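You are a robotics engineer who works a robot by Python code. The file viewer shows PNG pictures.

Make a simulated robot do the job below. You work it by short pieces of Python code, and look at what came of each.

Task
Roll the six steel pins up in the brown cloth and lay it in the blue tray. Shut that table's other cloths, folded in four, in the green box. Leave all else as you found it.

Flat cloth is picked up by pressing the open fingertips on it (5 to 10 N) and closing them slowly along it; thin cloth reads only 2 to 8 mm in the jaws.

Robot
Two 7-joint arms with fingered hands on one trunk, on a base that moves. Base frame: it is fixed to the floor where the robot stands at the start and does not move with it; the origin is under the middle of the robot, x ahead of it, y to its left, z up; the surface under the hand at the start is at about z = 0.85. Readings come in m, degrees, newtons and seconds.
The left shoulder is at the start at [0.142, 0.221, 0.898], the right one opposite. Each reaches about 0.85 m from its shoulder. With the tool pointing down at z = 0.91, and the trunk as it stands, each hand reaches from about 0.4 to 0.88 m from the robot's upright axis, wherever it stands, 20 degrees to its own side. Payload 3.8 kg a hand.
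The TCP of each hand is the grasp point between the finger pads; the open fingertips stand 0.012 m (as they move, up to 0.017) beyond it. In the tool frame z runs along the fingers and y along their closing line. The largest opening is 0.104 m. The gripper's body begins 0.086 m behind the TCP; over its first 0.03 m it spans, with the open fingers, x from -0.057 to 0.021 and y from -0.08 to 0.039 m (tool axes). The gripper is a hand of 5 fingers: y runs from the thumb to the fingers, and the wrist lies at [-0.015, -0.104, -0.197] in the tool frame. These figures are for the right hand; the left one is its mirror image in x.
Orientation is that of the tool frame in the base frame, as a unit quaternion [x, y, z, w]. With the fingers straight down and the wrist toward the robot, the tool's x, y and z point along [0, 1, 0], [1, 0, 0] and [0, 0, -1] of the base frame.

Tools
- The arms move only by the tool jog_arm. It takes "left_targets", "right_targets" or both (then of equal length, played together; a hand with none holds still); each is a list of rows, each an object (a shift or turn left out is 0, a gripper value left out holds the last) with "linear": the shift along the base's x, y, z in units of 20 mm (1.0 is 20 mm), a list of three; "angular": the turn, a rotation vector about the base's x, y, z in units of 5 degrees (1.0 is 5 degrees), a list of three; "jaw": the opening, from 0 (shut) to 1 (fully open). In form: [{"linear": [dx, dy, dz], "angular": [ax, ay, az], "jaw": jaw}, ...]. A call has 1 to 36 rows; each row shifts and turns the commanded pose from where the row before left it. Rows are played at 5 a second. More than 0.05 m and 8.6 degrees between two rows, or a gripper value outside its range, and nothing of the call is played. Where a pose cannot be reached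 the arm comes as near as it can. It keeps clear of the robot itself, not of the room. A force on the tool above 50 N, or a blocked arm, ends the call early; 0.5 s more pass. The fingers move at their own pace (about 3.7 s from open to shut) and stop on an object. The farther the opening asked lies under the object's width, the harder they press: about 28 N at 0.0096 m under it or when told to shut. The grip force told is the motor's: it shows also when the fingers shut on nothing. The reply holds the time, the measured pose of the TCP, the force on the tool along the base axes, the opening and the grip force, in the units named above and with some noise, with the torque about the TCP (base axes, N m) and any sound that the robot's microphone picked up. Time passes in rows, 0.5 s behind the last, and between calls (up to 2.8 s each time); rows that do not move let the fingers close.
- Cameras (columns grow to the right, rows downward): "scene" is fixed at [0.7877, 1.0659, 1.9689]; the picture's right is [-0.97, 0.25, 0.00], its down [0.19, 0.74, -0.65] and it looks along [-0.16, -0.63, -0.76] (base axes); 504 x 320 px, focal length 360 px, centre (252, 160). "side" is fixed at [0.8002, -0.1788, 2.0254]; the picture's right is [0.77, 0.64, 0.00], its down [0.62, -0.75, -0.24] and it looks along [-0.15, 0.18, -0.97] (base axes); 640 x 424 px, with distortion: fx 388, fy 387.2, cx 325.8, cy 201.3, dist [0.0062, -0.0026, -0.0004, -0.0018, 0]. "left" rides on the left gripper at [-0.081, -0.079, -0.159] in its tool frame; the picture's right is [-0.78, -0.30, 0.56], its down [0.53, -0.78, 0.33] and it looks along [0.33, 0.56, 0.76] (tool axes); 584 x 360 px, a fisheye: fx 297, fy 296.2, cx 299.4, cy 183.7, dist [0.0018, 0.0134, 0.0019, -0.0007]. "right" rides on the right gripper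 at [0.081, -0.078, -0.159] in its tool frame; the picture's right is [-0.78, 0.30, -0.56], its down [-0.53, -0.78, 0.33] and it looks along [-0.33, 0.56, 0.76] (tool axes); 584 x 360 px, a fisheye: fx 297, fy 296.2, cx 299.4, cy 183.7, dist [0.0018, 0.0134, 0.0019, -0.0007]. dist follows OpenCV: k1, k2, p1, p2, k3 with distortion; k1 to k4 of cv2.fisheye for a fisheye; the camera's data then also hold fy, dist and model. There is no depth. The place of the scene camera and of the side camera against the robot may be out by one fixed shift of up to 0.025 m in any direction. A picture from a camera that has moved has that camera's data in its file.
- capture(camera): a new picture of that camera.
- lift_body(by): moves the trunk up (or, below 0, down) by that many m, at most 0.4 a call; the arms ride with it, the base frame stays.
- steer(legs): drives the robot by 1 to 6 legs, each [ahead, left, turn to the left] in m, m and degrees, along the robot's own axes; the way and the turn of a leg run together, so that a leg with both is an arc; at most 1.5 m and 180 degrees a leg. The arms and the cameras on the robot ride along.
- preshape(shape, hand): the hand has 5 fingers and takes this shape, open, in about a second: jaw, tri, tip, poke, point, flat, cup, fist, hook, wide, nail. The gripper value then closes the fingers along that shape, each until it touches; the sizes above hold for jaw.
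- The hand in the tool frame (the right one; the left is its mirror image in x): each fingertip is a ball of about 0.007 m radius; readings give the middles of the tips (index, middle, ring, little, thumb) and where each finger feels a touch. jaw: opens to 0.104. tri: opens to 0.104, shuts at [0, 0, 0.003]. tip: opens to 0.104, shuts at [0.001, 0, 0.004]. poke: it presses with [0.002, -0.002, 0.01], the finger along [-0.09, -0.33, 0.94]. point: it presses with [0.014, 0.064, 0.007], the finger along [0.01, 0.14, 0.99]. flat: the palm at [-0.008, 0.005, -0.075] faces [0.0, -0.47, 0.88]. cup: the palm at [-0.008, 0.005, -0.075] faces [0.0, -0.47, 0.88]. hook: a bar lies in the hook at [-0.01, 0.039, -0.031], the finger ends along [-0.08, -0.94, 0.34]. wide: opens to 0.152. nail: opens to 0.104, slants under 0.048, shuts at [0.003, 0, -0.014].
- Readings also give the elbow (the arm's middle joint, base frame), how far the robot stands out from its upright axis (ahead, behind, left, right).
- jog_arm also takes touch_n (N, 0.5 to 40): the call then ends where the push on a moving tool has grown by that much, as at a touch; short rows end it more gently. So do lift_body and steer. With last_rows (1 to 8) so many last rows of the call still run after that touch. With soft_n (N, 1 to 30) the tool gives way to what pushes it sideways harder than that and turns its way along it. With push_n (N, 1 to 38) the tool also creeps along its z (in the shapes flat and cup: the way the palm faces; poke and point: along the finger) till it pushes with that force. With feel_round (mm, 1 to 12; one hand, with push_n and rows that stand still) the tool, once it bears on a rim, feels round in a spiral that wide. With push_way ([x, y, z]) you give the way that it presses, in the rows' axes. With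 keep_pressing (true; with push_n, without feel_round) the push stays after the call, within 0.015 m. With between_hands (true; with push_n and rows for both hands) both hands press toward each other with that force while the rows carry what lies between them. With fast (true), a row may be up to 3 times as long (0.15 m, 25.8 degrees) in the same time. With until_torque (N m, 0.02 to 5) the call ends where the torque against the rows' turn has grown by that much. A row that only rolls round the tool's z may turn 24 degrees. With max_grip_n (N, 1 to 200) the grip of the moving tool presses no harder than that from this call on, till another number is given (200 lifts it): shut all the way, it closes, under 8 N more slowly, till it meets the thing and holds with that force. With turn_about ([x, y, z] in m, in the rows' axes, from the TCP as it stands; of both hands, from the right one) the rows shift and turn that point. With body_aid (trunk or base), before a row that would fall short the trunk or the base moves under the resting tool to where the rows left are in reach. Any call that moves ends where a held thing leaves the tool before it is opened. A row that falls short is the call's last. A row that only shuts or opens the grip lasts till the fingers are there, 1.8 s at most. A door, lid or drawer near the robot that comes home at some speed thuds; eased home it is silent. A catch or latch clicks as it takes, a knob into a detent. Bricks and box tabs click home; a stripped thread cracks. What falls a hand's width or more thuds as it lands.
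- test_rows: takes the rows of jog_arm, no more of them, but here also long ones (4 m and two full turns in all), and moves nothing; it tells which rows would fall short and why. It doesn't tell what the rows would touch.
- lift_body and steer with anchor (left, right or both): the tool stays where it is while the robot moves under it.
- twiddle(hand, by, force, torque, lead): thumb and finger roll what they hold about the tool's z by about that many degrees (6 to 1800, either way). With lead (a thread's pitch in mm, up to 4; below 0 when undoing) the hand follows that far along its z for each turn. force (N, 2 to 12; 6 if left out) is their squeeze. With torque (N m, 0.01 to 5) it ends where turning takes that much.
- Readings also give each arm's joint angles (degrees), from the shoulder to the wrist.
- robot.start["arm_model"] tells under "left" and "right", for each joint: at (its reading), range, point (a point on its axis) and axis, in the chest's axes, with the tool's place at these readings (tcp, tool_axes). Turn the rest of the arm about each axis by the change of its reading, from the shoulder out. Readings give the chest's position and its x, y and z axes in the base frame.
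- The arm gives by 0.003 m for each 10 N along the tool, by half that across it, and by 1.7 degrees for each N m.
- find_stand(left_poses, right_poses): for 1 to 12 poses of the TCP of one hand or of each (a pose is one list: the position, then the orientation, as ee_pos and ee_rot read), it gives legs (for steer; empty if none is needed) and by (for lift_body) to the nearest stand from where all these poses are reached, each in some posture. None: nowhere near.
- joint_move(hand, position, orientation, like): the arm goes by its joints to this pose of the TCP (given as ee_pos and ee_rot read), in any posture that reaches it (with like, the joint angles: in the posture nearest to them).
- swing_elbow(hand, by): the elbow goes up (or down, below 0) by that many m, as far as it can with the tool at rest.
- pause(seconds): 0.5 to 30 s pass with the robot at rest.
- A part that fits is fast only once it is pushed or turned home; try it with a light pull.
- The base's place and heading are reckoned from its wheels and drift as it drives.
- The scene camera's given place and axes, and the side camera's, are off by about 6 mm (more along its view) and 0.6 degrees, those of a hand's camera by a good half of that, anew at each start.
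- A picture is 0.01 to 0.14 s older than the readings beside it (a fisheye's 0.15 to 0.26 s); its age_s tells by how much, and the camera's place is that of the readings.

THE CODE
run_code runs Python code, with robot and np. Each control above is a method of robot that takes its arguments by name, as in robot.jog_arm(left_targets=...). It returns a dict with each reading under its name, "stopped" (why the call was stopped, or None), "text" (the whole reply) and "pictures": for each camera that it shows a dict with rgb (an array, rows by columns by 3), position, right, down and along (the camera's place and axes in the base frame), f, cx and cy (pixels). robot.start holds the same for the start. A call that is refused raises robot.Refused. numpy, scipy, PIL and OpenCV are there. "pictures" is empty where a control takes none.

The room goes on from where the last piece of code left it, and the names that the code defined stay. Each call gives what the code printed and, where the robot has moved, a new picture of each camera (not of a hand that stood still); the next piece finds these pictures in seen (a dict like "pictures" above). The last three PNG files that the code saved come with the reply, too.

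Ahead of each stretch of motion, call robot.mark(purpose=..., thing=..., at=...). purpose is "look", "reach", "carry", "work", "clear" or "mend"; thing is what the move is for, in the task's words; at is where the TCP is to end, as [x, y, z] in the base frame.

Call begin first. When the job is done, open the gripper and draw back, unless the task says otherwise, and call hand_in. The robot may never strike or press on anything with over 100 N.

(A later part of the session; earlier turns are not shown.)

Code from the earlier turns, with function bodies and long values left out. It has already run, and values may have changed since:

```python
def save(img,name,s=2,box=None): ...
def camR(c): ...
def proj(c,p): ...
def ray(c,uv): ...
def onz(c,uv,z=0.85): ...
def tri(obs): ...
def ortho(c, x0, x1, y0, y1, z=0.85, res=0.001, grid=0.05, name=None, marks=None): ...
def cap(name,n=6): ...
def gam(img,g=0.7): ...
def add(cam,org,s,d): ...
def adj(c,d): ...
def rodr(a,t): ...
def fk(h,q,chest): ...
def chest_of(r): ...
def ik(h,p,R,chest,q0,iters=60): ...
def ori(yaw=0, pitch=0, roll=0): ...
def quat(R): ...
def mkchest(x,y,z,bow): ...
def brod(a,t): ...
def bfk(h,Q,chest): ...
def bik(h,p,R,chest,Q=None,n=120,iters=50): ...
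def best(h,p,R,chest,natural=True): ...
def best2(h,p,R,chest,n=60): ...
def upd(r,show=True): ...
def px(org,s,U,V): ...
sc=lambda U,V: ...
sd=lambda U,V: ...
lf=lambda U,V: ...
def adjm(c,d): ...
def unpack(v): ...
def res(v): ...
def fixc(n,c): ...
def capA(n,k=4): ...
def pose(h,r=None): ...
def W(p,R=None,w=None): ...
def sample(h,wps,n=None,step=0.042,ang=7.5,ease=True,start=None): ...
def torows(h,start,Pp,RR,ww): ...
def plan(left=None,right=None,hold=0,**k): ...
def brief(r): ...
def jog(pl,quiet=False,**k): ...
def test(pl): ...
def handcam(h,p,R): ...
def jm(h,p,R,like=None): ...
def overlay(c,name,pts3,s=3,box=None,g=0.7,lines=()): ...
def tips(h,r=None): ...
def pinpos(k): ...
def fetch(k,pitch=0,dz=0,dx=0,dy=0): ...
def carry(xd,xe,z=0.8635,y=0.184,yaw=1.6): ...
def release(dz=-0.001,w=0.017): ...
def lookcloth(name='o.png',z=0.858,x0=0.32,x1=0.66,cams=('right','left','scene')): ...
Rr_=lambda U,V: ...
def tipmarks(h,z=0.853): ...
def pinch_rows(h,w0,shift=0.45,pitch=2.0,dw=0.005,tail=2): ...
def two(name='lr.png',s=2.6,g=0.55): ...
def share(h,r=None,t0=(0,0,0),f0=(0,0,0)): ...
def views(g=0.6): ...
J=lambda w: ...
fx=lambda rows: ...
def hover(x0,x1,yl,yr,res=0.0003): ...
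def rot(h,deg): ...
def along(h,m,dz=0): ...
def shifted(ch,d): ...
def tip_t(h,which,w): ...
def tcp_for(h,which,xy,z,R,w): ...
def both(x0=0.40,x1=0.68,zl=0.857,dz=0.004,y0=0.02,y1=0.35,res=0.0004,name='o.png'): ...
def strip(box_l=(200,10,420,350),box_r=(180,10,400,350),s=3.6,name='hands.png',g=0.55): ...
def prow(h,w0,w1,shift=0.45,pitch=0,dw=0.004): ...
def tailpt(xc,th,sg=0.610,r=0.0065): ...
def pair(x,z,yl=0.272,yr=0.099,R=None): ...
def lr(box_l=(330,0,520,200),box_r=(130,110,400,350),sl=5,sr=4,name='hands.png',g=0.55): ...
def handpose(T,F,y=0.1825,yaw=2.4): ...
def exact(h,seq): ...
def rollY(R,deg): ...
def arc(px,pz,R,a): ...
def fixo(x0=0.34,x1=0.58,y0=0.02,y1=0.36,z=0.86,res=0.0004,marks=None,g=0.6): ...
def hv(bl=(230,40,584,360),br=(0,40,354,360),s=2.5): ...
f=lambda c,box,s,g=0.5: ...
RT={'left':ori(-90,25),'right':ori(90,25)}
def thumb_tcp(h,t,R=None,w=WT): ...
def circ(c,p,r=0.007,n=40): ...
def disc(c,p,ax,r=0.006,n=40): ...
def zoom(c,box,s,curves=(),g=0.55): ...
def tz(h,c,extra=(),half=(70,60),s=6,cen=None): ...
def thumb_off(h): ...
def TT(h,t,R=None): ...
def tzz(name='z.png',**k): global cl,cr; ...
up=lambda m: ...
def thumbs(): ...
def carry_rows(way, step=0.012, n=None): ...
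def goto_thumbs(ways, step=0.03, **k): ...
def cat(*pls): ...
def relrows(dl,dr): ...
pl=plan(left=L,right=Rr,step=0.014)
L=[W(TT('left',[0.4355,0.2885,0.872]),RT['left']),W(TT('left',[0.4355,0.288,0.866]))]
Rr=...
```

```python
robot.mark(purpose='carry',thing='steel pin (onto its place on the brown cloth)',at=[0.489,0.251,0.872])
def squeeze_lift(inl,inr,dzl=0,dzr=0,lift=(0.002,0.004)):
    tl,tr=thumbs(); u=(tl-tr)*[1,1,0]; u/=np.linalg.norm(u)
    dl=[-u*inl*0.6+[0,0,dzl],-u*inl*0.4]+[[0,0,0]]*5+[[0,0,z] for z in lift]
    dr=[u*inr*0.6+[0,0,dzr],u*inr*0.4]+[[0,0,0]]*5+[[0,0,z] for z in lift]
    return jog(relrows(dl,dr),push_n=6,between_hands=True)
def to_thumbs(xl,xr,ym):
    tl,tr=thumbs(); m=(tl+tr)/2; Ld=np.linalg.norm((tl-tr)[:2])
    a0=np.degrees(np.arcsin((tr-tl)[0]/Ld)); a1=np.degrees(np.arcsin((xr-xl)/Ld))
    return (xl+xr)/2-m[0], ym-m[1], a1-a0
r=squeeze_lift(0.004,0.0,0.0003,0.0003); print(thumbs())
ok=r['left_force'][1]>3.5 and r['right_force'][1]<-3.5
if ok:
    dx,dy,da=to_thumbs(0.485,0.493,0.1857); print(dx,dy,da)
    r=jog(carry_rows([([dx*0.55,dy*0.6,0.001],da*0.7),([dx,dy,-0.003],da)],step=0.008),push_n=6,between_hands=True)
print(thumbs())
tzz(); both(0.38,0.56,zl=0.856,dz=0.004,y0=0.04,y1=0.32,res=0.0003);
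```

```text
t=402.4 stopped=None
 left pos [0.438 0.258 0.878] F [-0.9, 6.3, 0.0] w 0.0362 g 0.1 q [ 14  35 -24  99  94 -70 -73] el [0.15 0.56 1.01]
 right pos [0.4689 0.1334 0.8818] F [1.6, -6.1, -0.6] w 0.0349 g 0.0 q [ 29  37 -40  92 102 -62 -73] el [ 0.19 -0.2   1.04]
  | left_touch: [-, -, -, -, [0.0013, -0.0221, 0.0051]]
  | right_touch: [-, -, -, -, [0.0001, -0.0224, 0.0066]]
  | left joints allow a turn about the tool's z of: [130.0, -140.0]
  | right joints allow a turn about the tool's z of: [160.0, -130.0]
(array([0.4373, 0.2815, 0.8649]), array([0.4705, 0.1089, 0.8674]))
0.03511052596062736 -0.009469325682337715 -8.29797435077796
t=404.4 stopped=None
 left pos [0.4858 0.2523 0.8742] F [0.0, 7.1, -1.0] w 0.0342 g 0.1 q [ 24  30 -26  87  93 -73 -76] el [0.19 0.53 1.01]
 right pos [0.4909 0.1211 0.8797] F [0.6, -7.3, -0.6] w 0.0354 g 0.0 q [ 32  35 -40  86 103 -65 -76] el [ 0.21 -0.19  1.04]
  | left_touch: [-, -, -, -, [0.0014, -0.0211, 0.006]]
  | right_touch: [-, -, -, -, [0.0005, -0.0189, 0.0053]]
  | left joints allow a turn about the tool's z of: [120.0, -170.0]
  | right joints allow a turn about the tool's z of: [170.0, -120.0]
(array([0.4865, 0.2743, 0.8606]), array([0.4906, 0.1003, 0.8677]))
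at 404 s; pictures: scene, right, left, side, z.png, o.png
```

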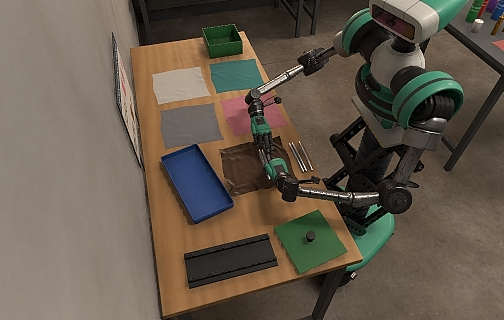

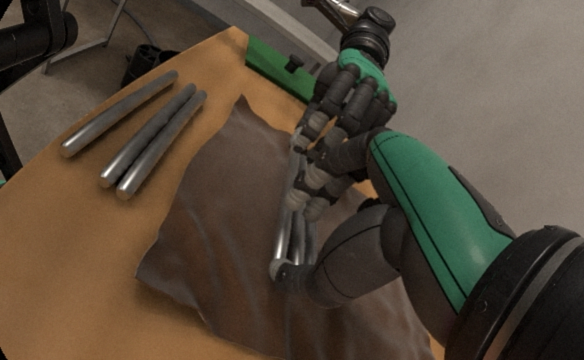

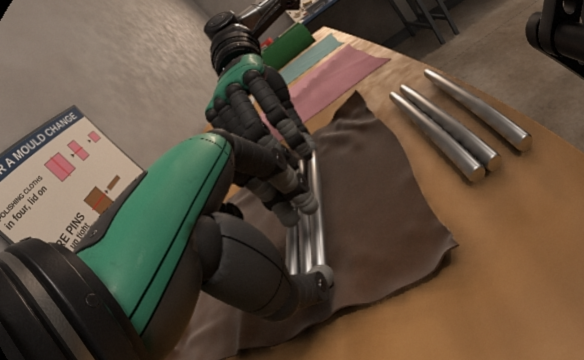

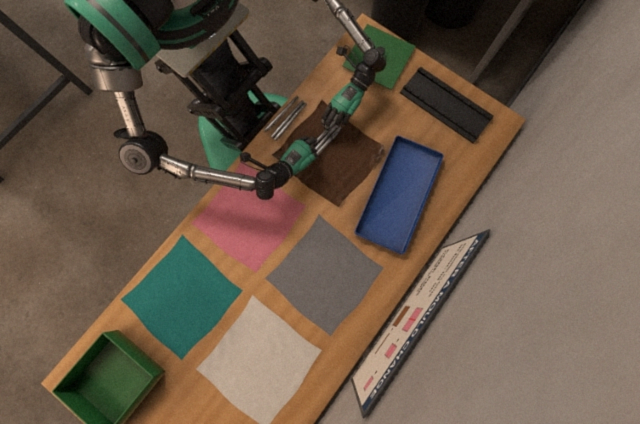

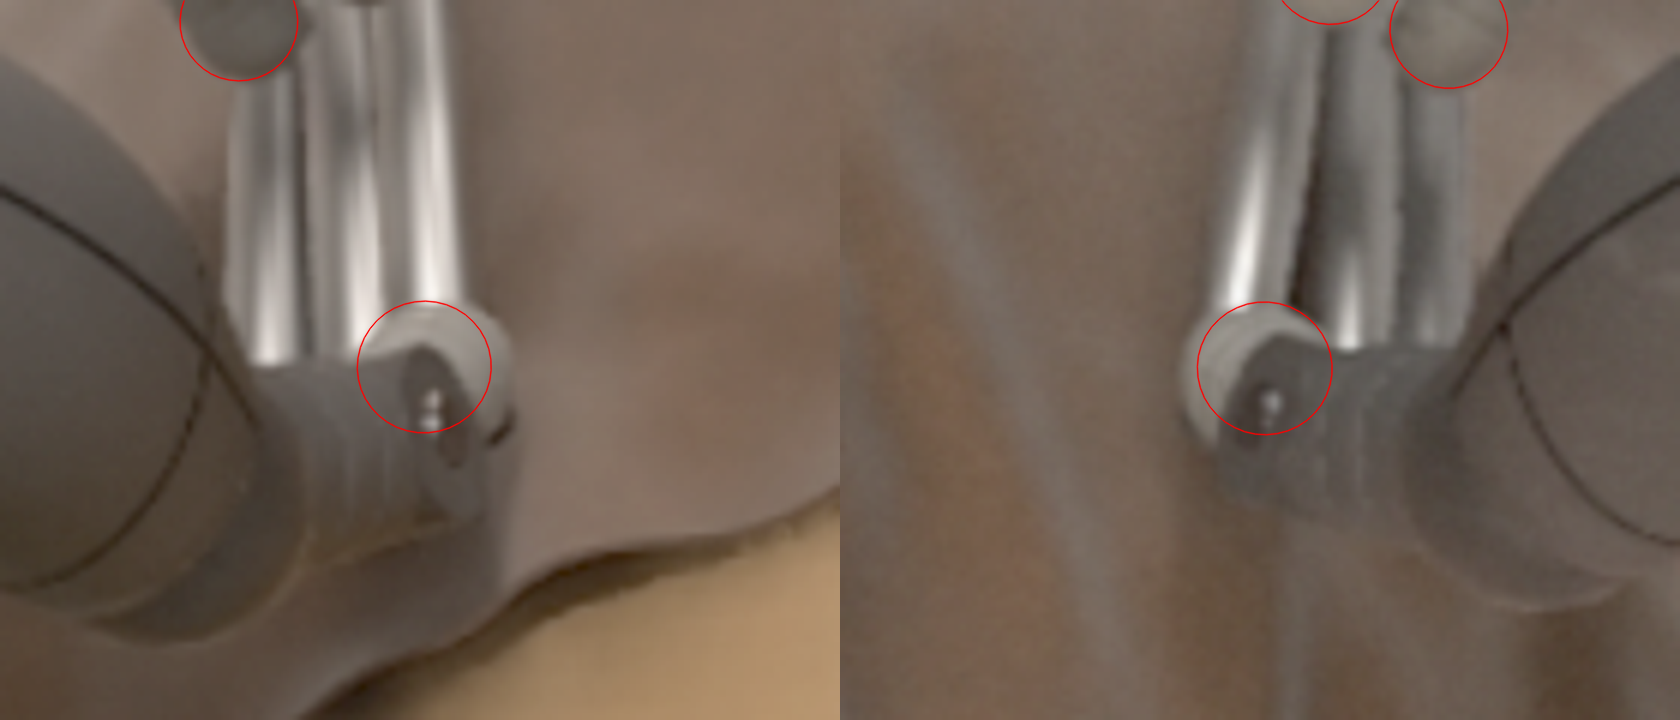

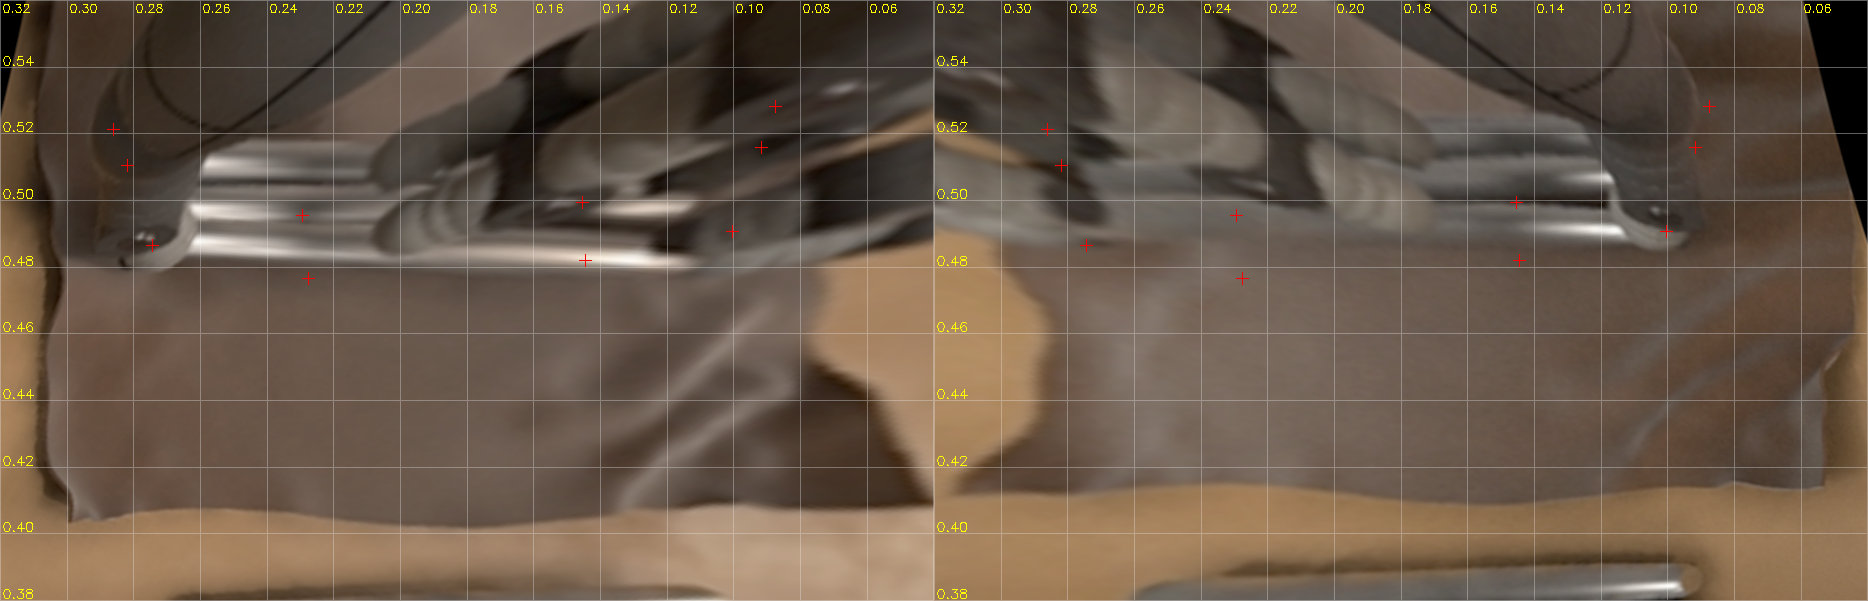

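```python
r=jog(relrows([[0.0008,0,-0.0015],[0.001,0,-0.001],[0.0005,0,-0.0004],[0,0,0]],[[0.003,0,-0.0015],[0.0017,0,-0.001],[0.0007,0,-0.0006],[0,0,0]]),push_n=5,between_hands=True)
print(thumbs())
def release(h=0.014):
    return relrows([[0,0,-0.0004],[0,0.004,0],[0,0.005,0.0005],[0,0.002,0.004],[0,0,h-0.004]],[[0,0,-0.0004],[0,-0.004,0],[0,-0.005,0.0005],[0,-0.002,0.004],[0,0,h-0.004]])
tzz()
```

```text
t=405.7 stopped=None
 left pos [0.4878 0.2524 0.8716] F [0.0, 5.4, -0.6] w 0.0340 g 0.0 q [ 24  29 -26  86  93 -73 -76] el [0.19 0.53 1.01]
 right pos [0.4964 0.1201 0.8768] F [0.7, -5.4, -0.1] w 0.0333 g 0.1 q [ 32  34 -40  84 103 -66 -77] el [ 0.21 -0.19  1.04]
  | left_touch: [-, -, -, -, [-0.0007, -0.0198, 0.0053]]
  | right_touch: [-, -, -, -, [-0.0001, -0.0197, 0.0068]]
  | left joints allow a turn about the tool's z of: [120.0, -170.0]
  | right joints allow a turn about the tool's z of: [170.0, -120.0]
(array([0.4865, 0.2746, 0.8584]), array([0.4971, 0.0982, 0.8634]))
at 406 s; pictures: scene, right, side, z.png
```

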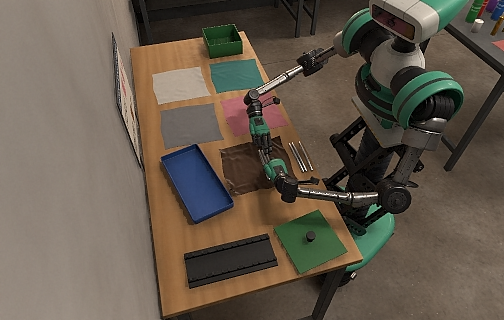

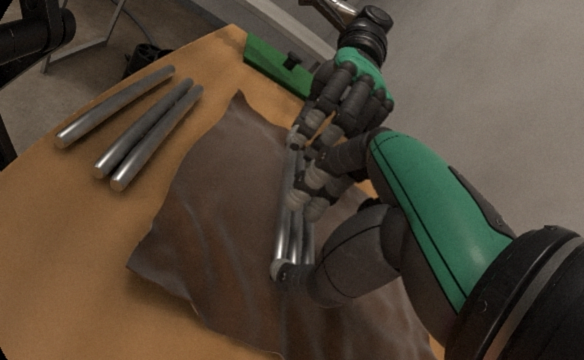

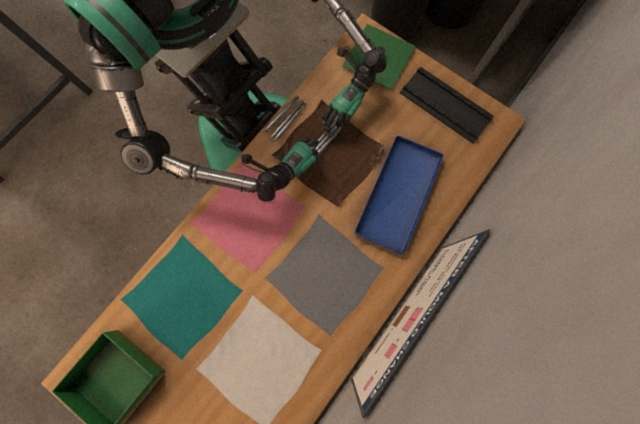

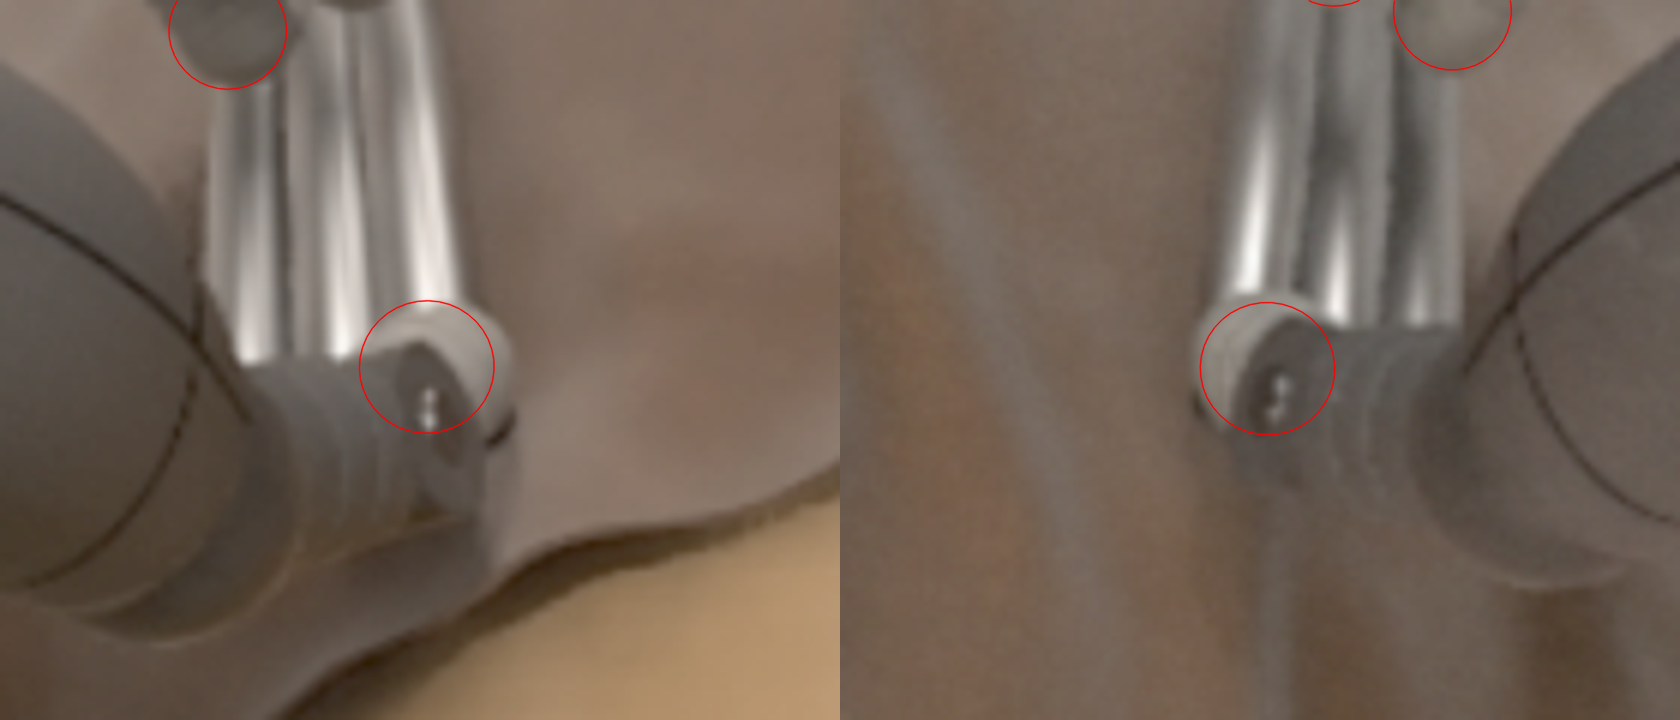

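```python
r=jog(relrows([[0.0012,0,-0.0003],[0.0008,0,-0.0002]],[[0.0005,0,0],[0.0003,0,0]]),quiet=True)
robot.mark(purpose='clear',thing='steel pin',at=[0.49,0.262,0.886])
r=jog(release(),quiet=True)
robot.mark(purpose='reach',thing='steel pin',at=[0.372,0.25,0.89])
tl=np.array([0.372,0.272,0.876]); tr=np.array([0.386,0.086,0.880])
r=jog(goto_thumbs([(tl+[0.06,0.005,0.008],tr+[0.06,0,0.008]),(tl,tr)],step=0.035))
print(thumbs())
tzz(half=(70,70)); both(0.31,0.54,zl=0.855,dz=0.004,y0=0.04,y1=0.32,res=0.0003);
```

```text
t=409.7 stopped=None
 left pos [0.3724 0.2499 0.89  ] F [0.0, 0.0, 0.1] w 0.0348 g 0.0 q [  3  40 -21 114  93 -66 -70] el [0.1  0.58 1.02]
 right pos [0.3857 0.1085 0.8933] F [0.6, 0.0, 0.3] w 0.0342 g 0.0 q [ 14  51 -35 111 104 -56 -72] el [ 0.13 -0.26  1.06]
  | left joints allow a turn about the tool's z of: [150.0, -120.0]
  | right joints allow a turn about the tool's z of: [150.0, -150.0]
(array([0.3725, 0.2713, 0.8765]), array([0.3864, 0.0868, 0.8796]))
at 410 s; pictures: scene, right, left, side, z.png, o.png
```

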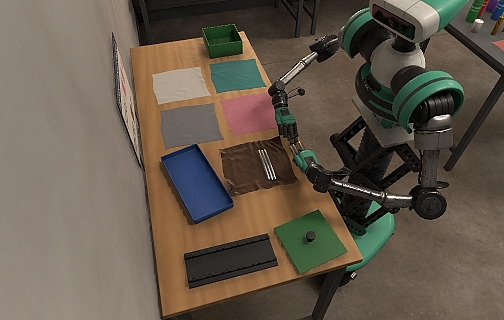

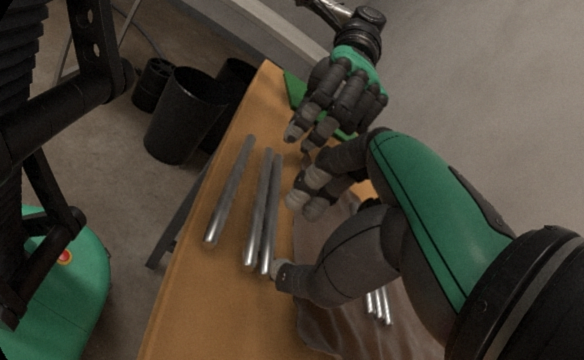

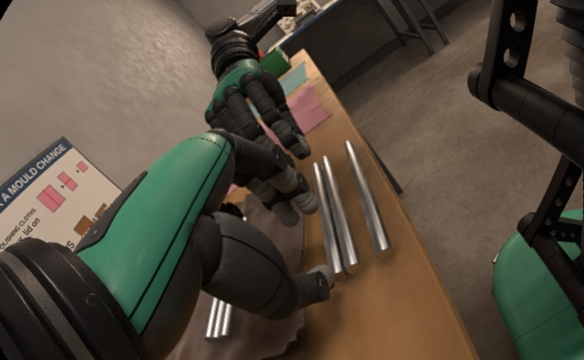

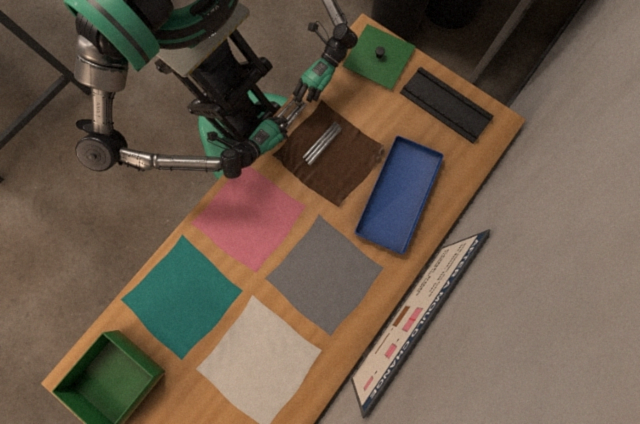

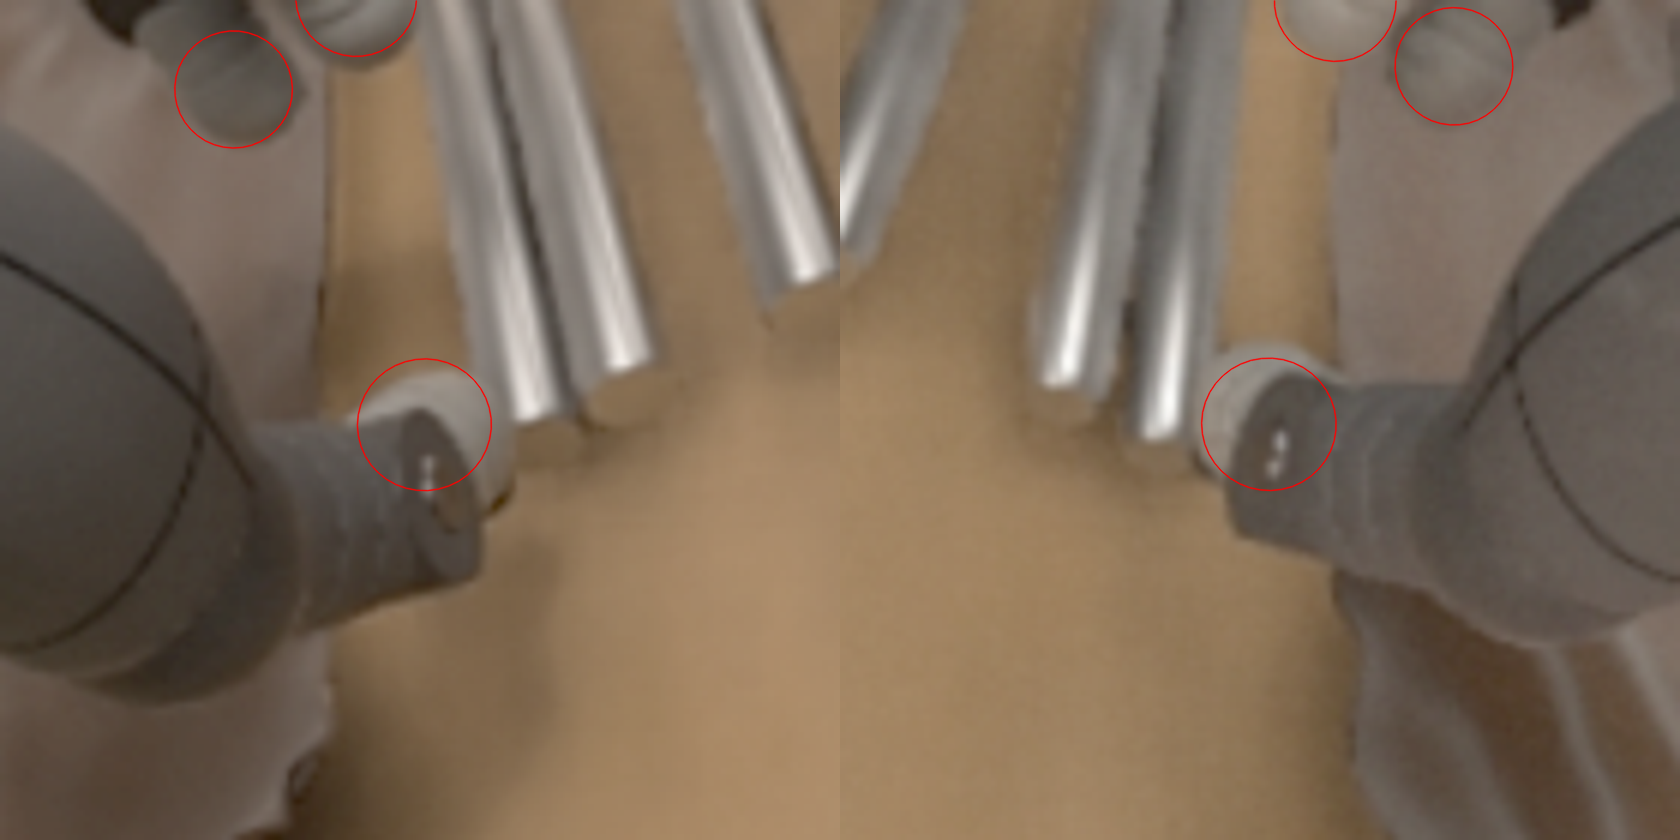

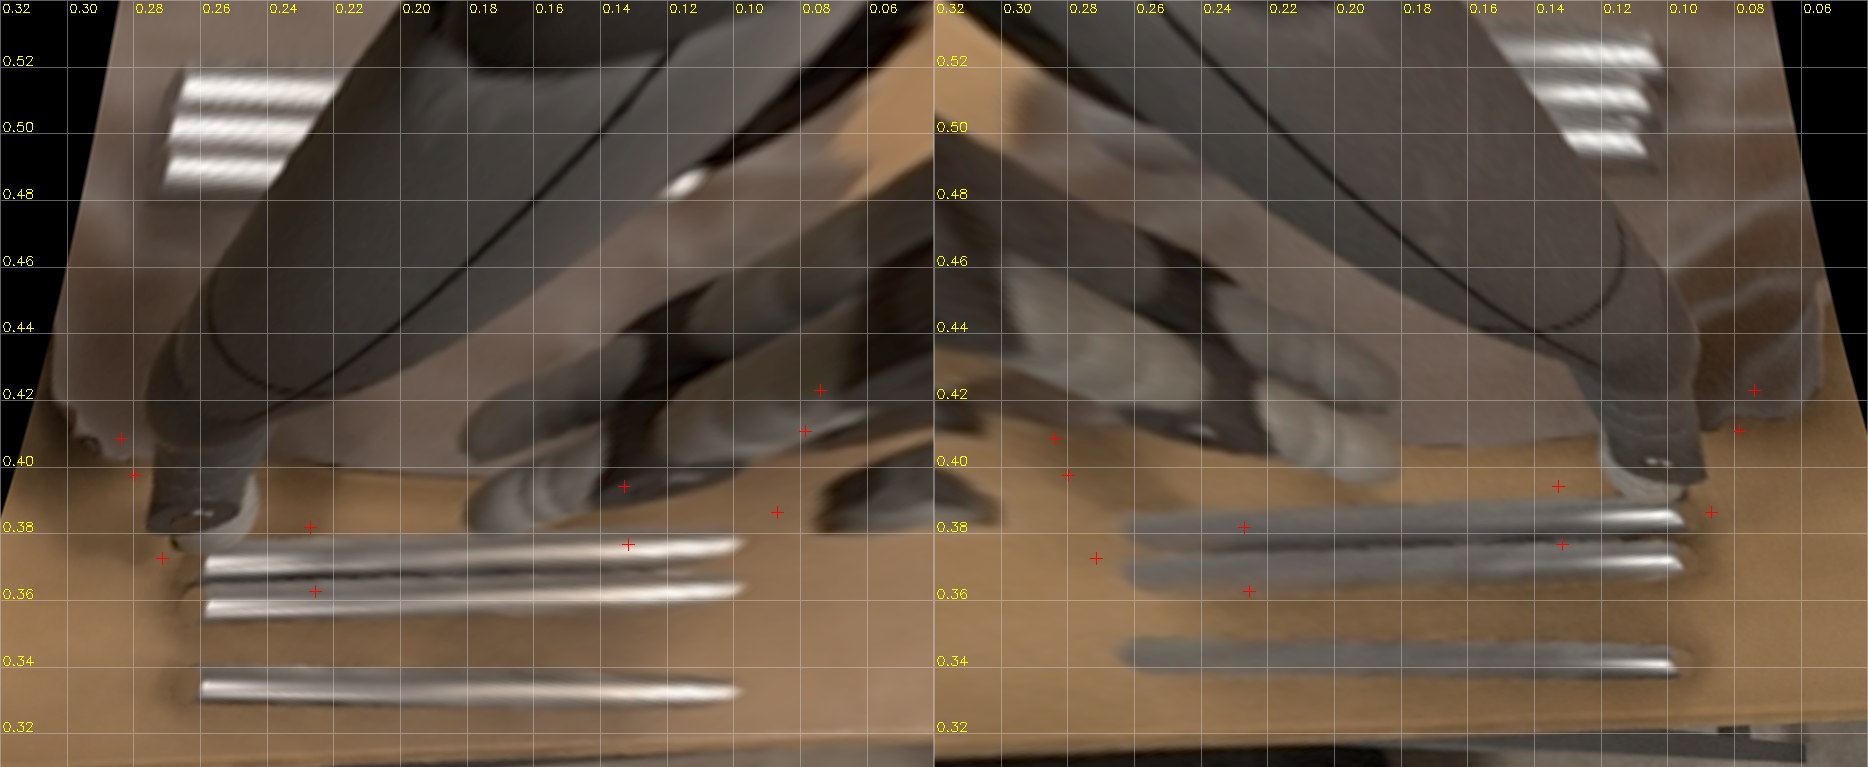

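```python
r=jog(goto_thumbs([([0.3735,0.2715,0.8568],[0.386,0.0855,0.8620])],step=0.008),touch_n=2.5)
print(thumbs()); tzz()
```

```text
t=411.1 stopped=None
 left pos [0.3735 0.2499 0.8702] F [-0.2, -0.3, 0.4] w 0.0348 g 0.1 q [  2  38 -22 110  93 -66 -73] el [0.09 0.57 1.01]
 right pos [0.3846 0.1066 0.8751] F [0.8, 0.0, 1.5] w 0.0343 g 0.1 q [ 13  50 -36 109 104 -56 -74] el [ 0.13 -0.25  1.05]
  | right_touch: [-, -, -, -, [0.004, -0.0277, 0.0111]]
  | left joints allow a turn about the tool's z of: [150.0, -110.0]
  | right joints allow a turn about the tool's z of: [160.0, -150.0]
(array([0.3736, 0.2713, 0.8567]), array([0.3852, 0.0848, 0.8615]))
at 411 s; pictures: scene, right, left, side, z.png
```

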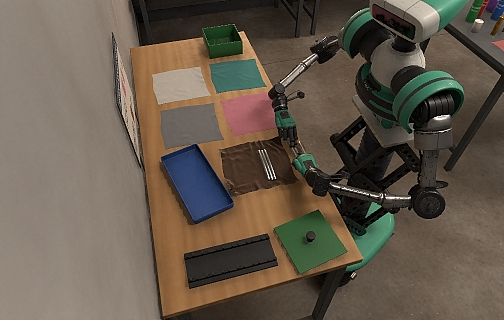

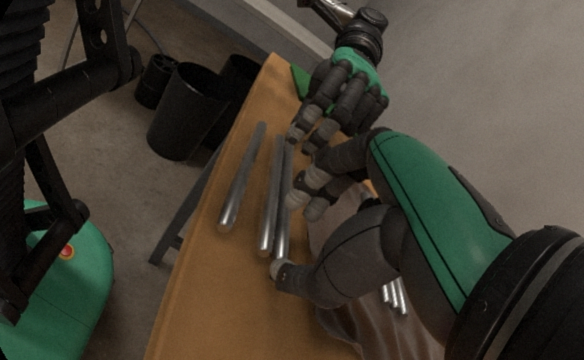

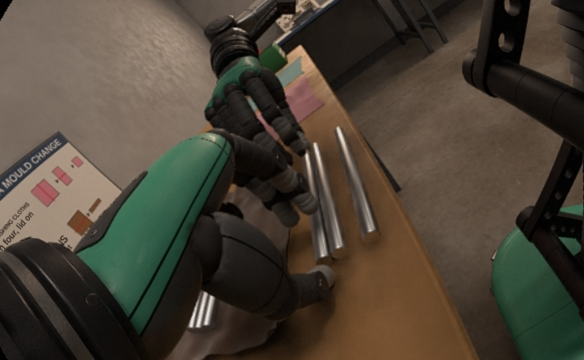

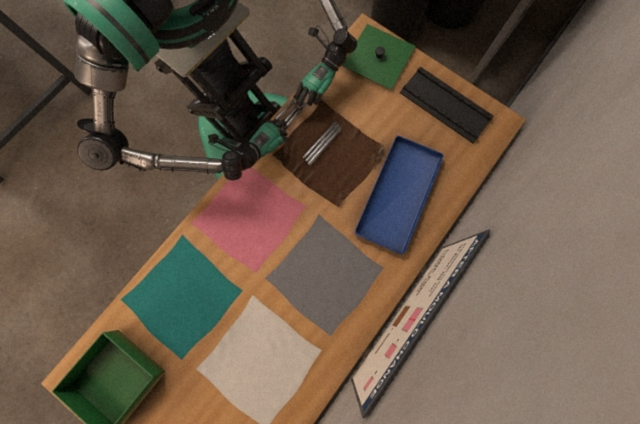

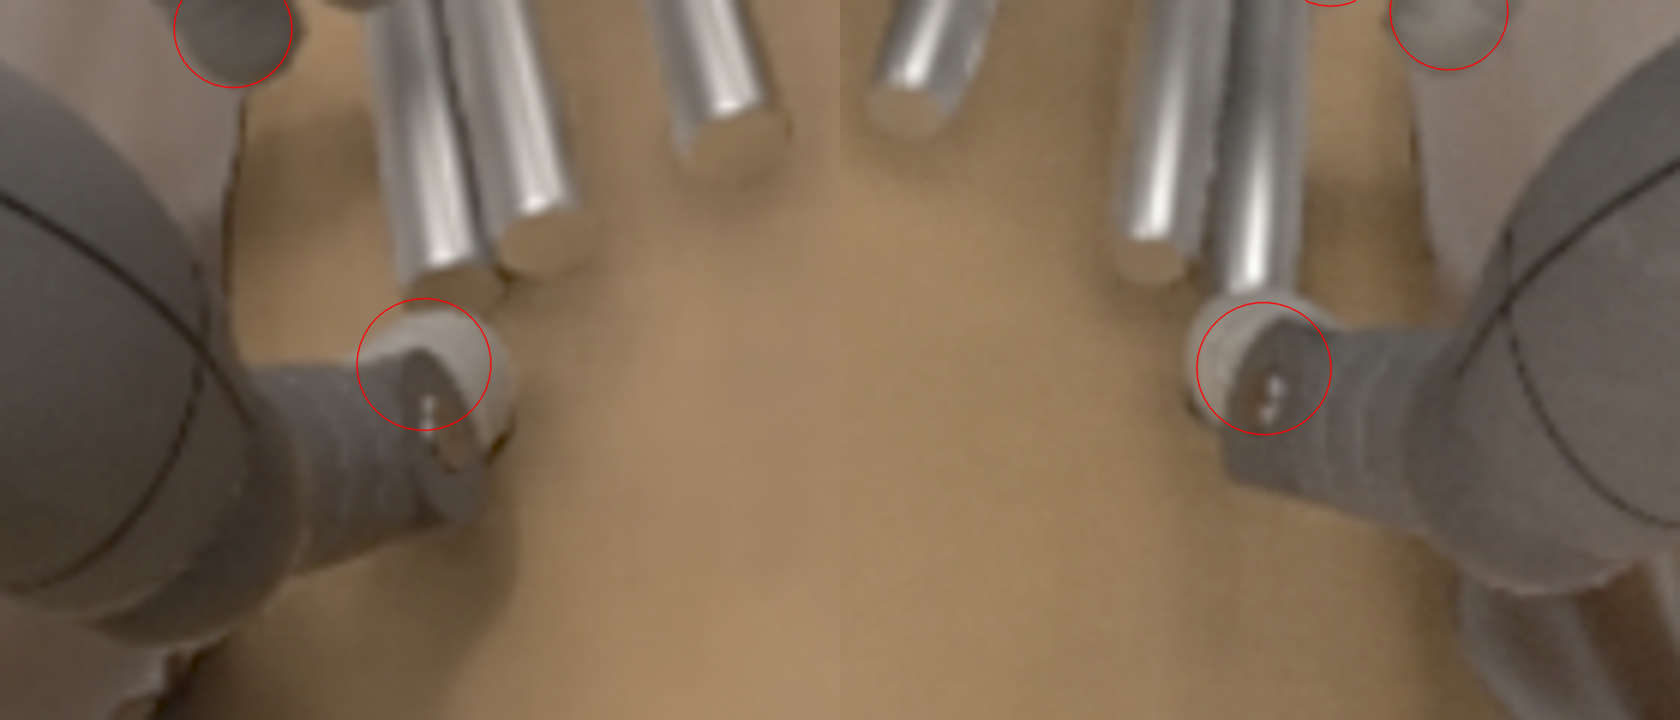

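```python
robot.mark(purpose='carry',thing='steel pin (onto the pile on the brown cloth)',at=[0.5075,0.251,0.882])
r=squeeze_lift(0.006,0.005,-0.0003,0.0007); print(thumbs())
ok=r['left_force'][1]>3.5 and r['right_force'][1]<-3.5
if ok:
    dx,dy,da=to_thumbs(0.5075,0.515,0.1860); print(dx,dy,da)
    r=jog(carry_rows([([dx*0.25,dy*0.3,0.012],da*0.3),([dx*0.8,dy*0.9,0.016],da*0.9),([dx,dy,0.0095],da)],step=0.018),push_n=6,between_hands=True)
print(thumbs())
tzz(); both(0.42,0.58,zl=0.866,dz=0.004,y0=0.04,y1=0.32,res=0.0003);
```

```text
t=413.5 stopped=None
 left pos [0.3743 0.2399 0.8753] F [0.1, 4.5, -0.6] w 0.0357 g 0.0 q [  3  38 -23 111  91 -66 -70] el [0.1  0.57 1.01]
 right pos [0.3842 0.1152 0.8796] F [0.4, -4.7, -0.6] w 0.0362 g 0.1 q [ 14  49 -36 110 102 -55 -72] el [ 0.13 -0.25  1.05]
  | left_touch: [-, -, -, -, [-0.0002, -0.0229, 0.0059]]
  | right_touch: [-, -, -, -, [0.0002, -0.0235, 0.005]]
  | left joints allow a turn about the tool's z of: [150.0, -110.0]
  | right joints allow a turn about the tool's z of: [160.0, -150.0]
(array([0.3744, 0.2632, 0.8608]), array([0.3843, 0.0915, 0.8652]))
0.13190188872070263 0.008652893702429276 -0.7749682459517548
t=416.0 stopped=None
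 left pos [0.5074 0.2518 0.8849] F [-0.3, 7.7, -0.6] w 0.0355 g 0.1 q [ 28  27 -27  82  93 -75 -76] el [0.21 0.52 1.02]
 right pos [0.5153 0.1207 0.8893] F [0.7, -7.9, -0.5] w 0.0351 g 0.0 q [ 35  32 -39  80 102 -68 -76] el [ 0.22 -0.18  1.04]
  | left_touch: [-, -, -, -, [0.0002, -0.0199, 0.0052]]
  | right_touch: [-, -, -, -, [-0.0006, -0.0195, 0.0053]]
  | left joints allow a turn about the tool's z of: [120.0, -170.0]
  | right joints allow a turn about the tool's z of: [170.0, -110.0]
(array([0.5072, 0.2735, 0.8722]), array([0.515 , 0.0986, 0.8749]))
at 416 s; pictures: scene, right, left, side, z.png, o.png
```

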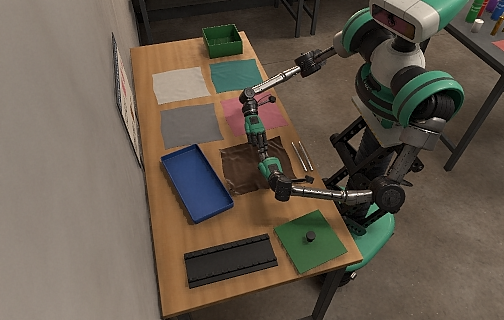

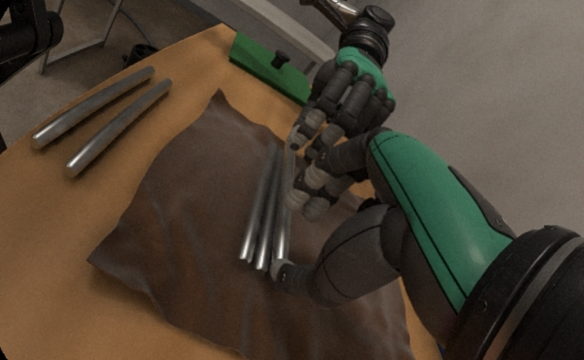

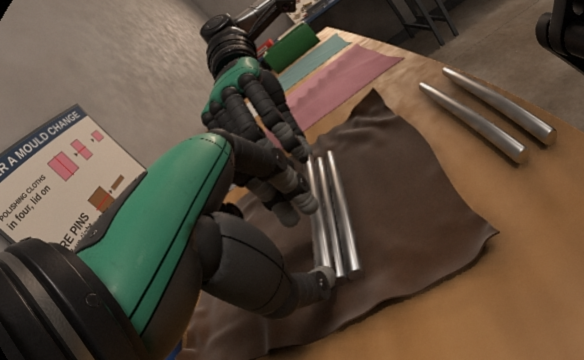

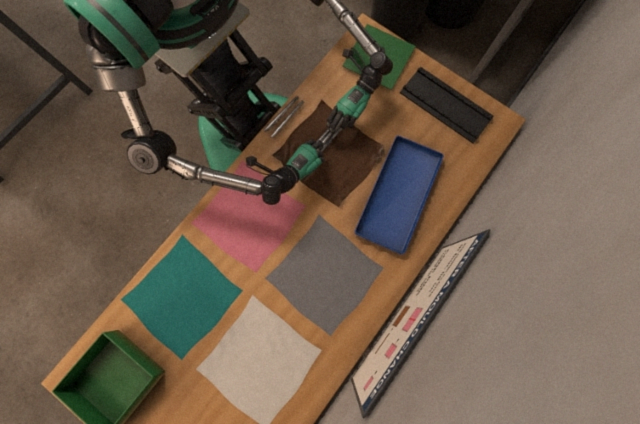

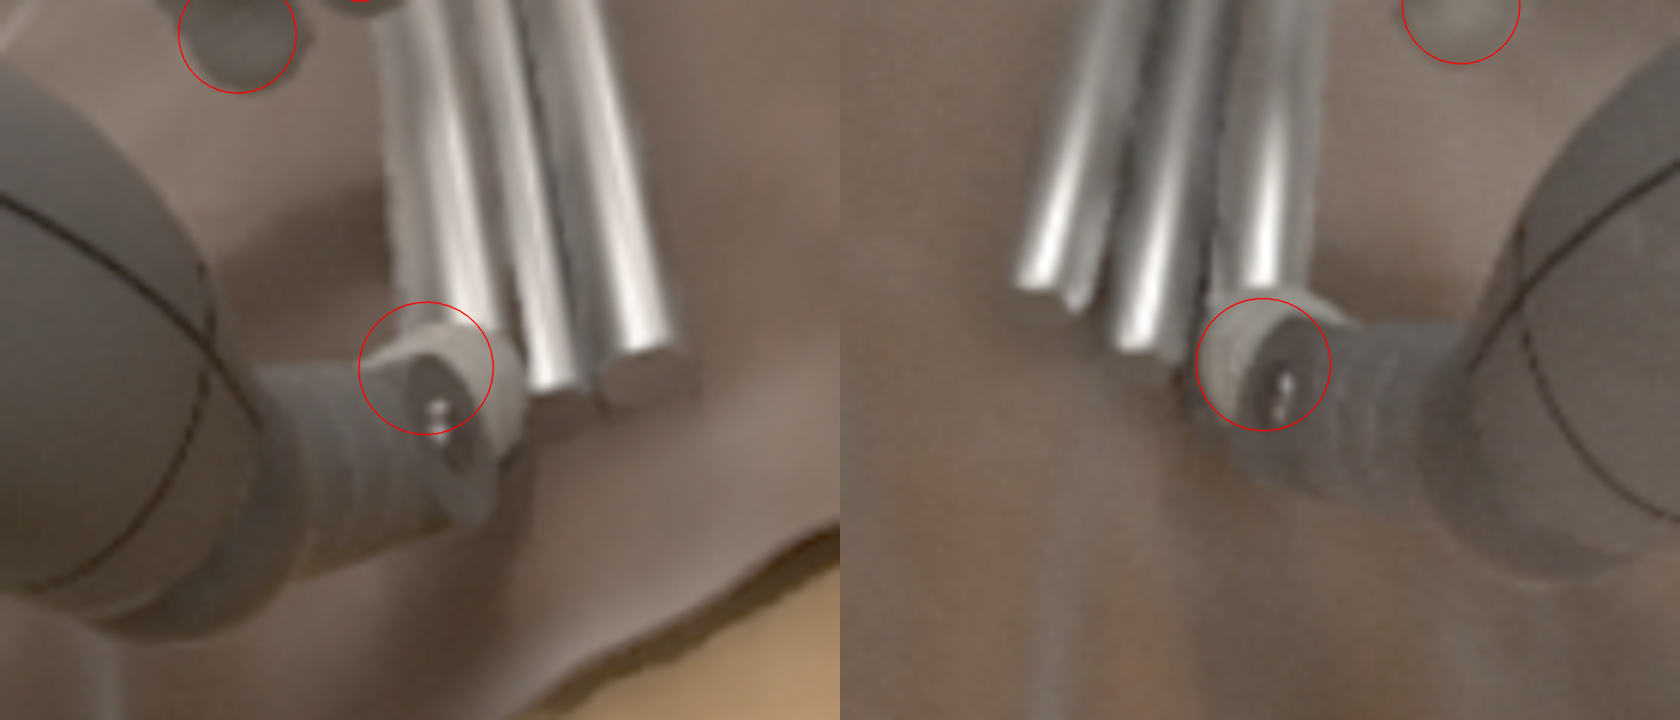

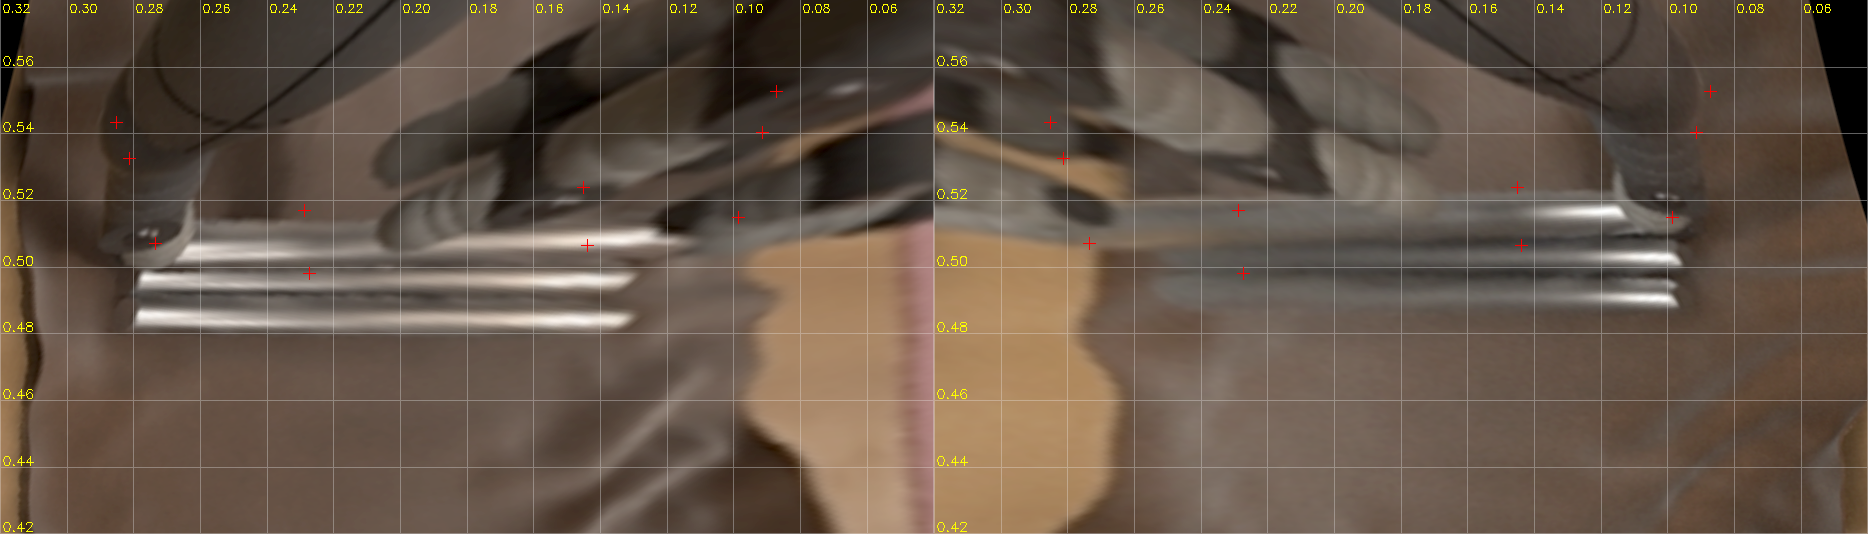

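```python
r=jog(relrows([[0.0018,0,-0.0012],[0.0007,0,-0.0015],[0,0,-0.001],[0,0,0]],[[-0.0005,0,-0.0005],[0,0,-0.0007],[0,0,-0.0006],[0,0,0]]),push_n=4.5,between_hands=True)
print(thumbs()); tzz()
```

```text
t=417.4 stopped=None
 left pos [0.5095 0.2525 0.881 ] F [0.3, 5.5, -0.3] w 0.0340 g 0.0 q [ 28  27 -27  81  93 -75 -77] el [0.21 0.52 1.02]
 right pos [0.5148 0.1195 0.8876] F [0.7, -6.1, -0.6] w 0.0336 g 0.0 q [ 35  32 -39  80 102 -68 -77] el [ 0.22 -0.18  1.04]
  | left_touch: [-, -, -, -, [0.0002, -0.0191, 0.0051]]
  | right_touch: [-, -, -, -, [0.0, -0.0199, 0.0046]]
  | left joints allow a turn about the tool's z of: [110.0, -170.0]
  | right joints allow a turn about the tool's z of: [170.0, -110.0]
(array([0.5101, 0.2736, 0.8686]), array([0.5145, 0.0974, 0.8732]))
at 417 s; pictures: scene, left, side, z.png
```

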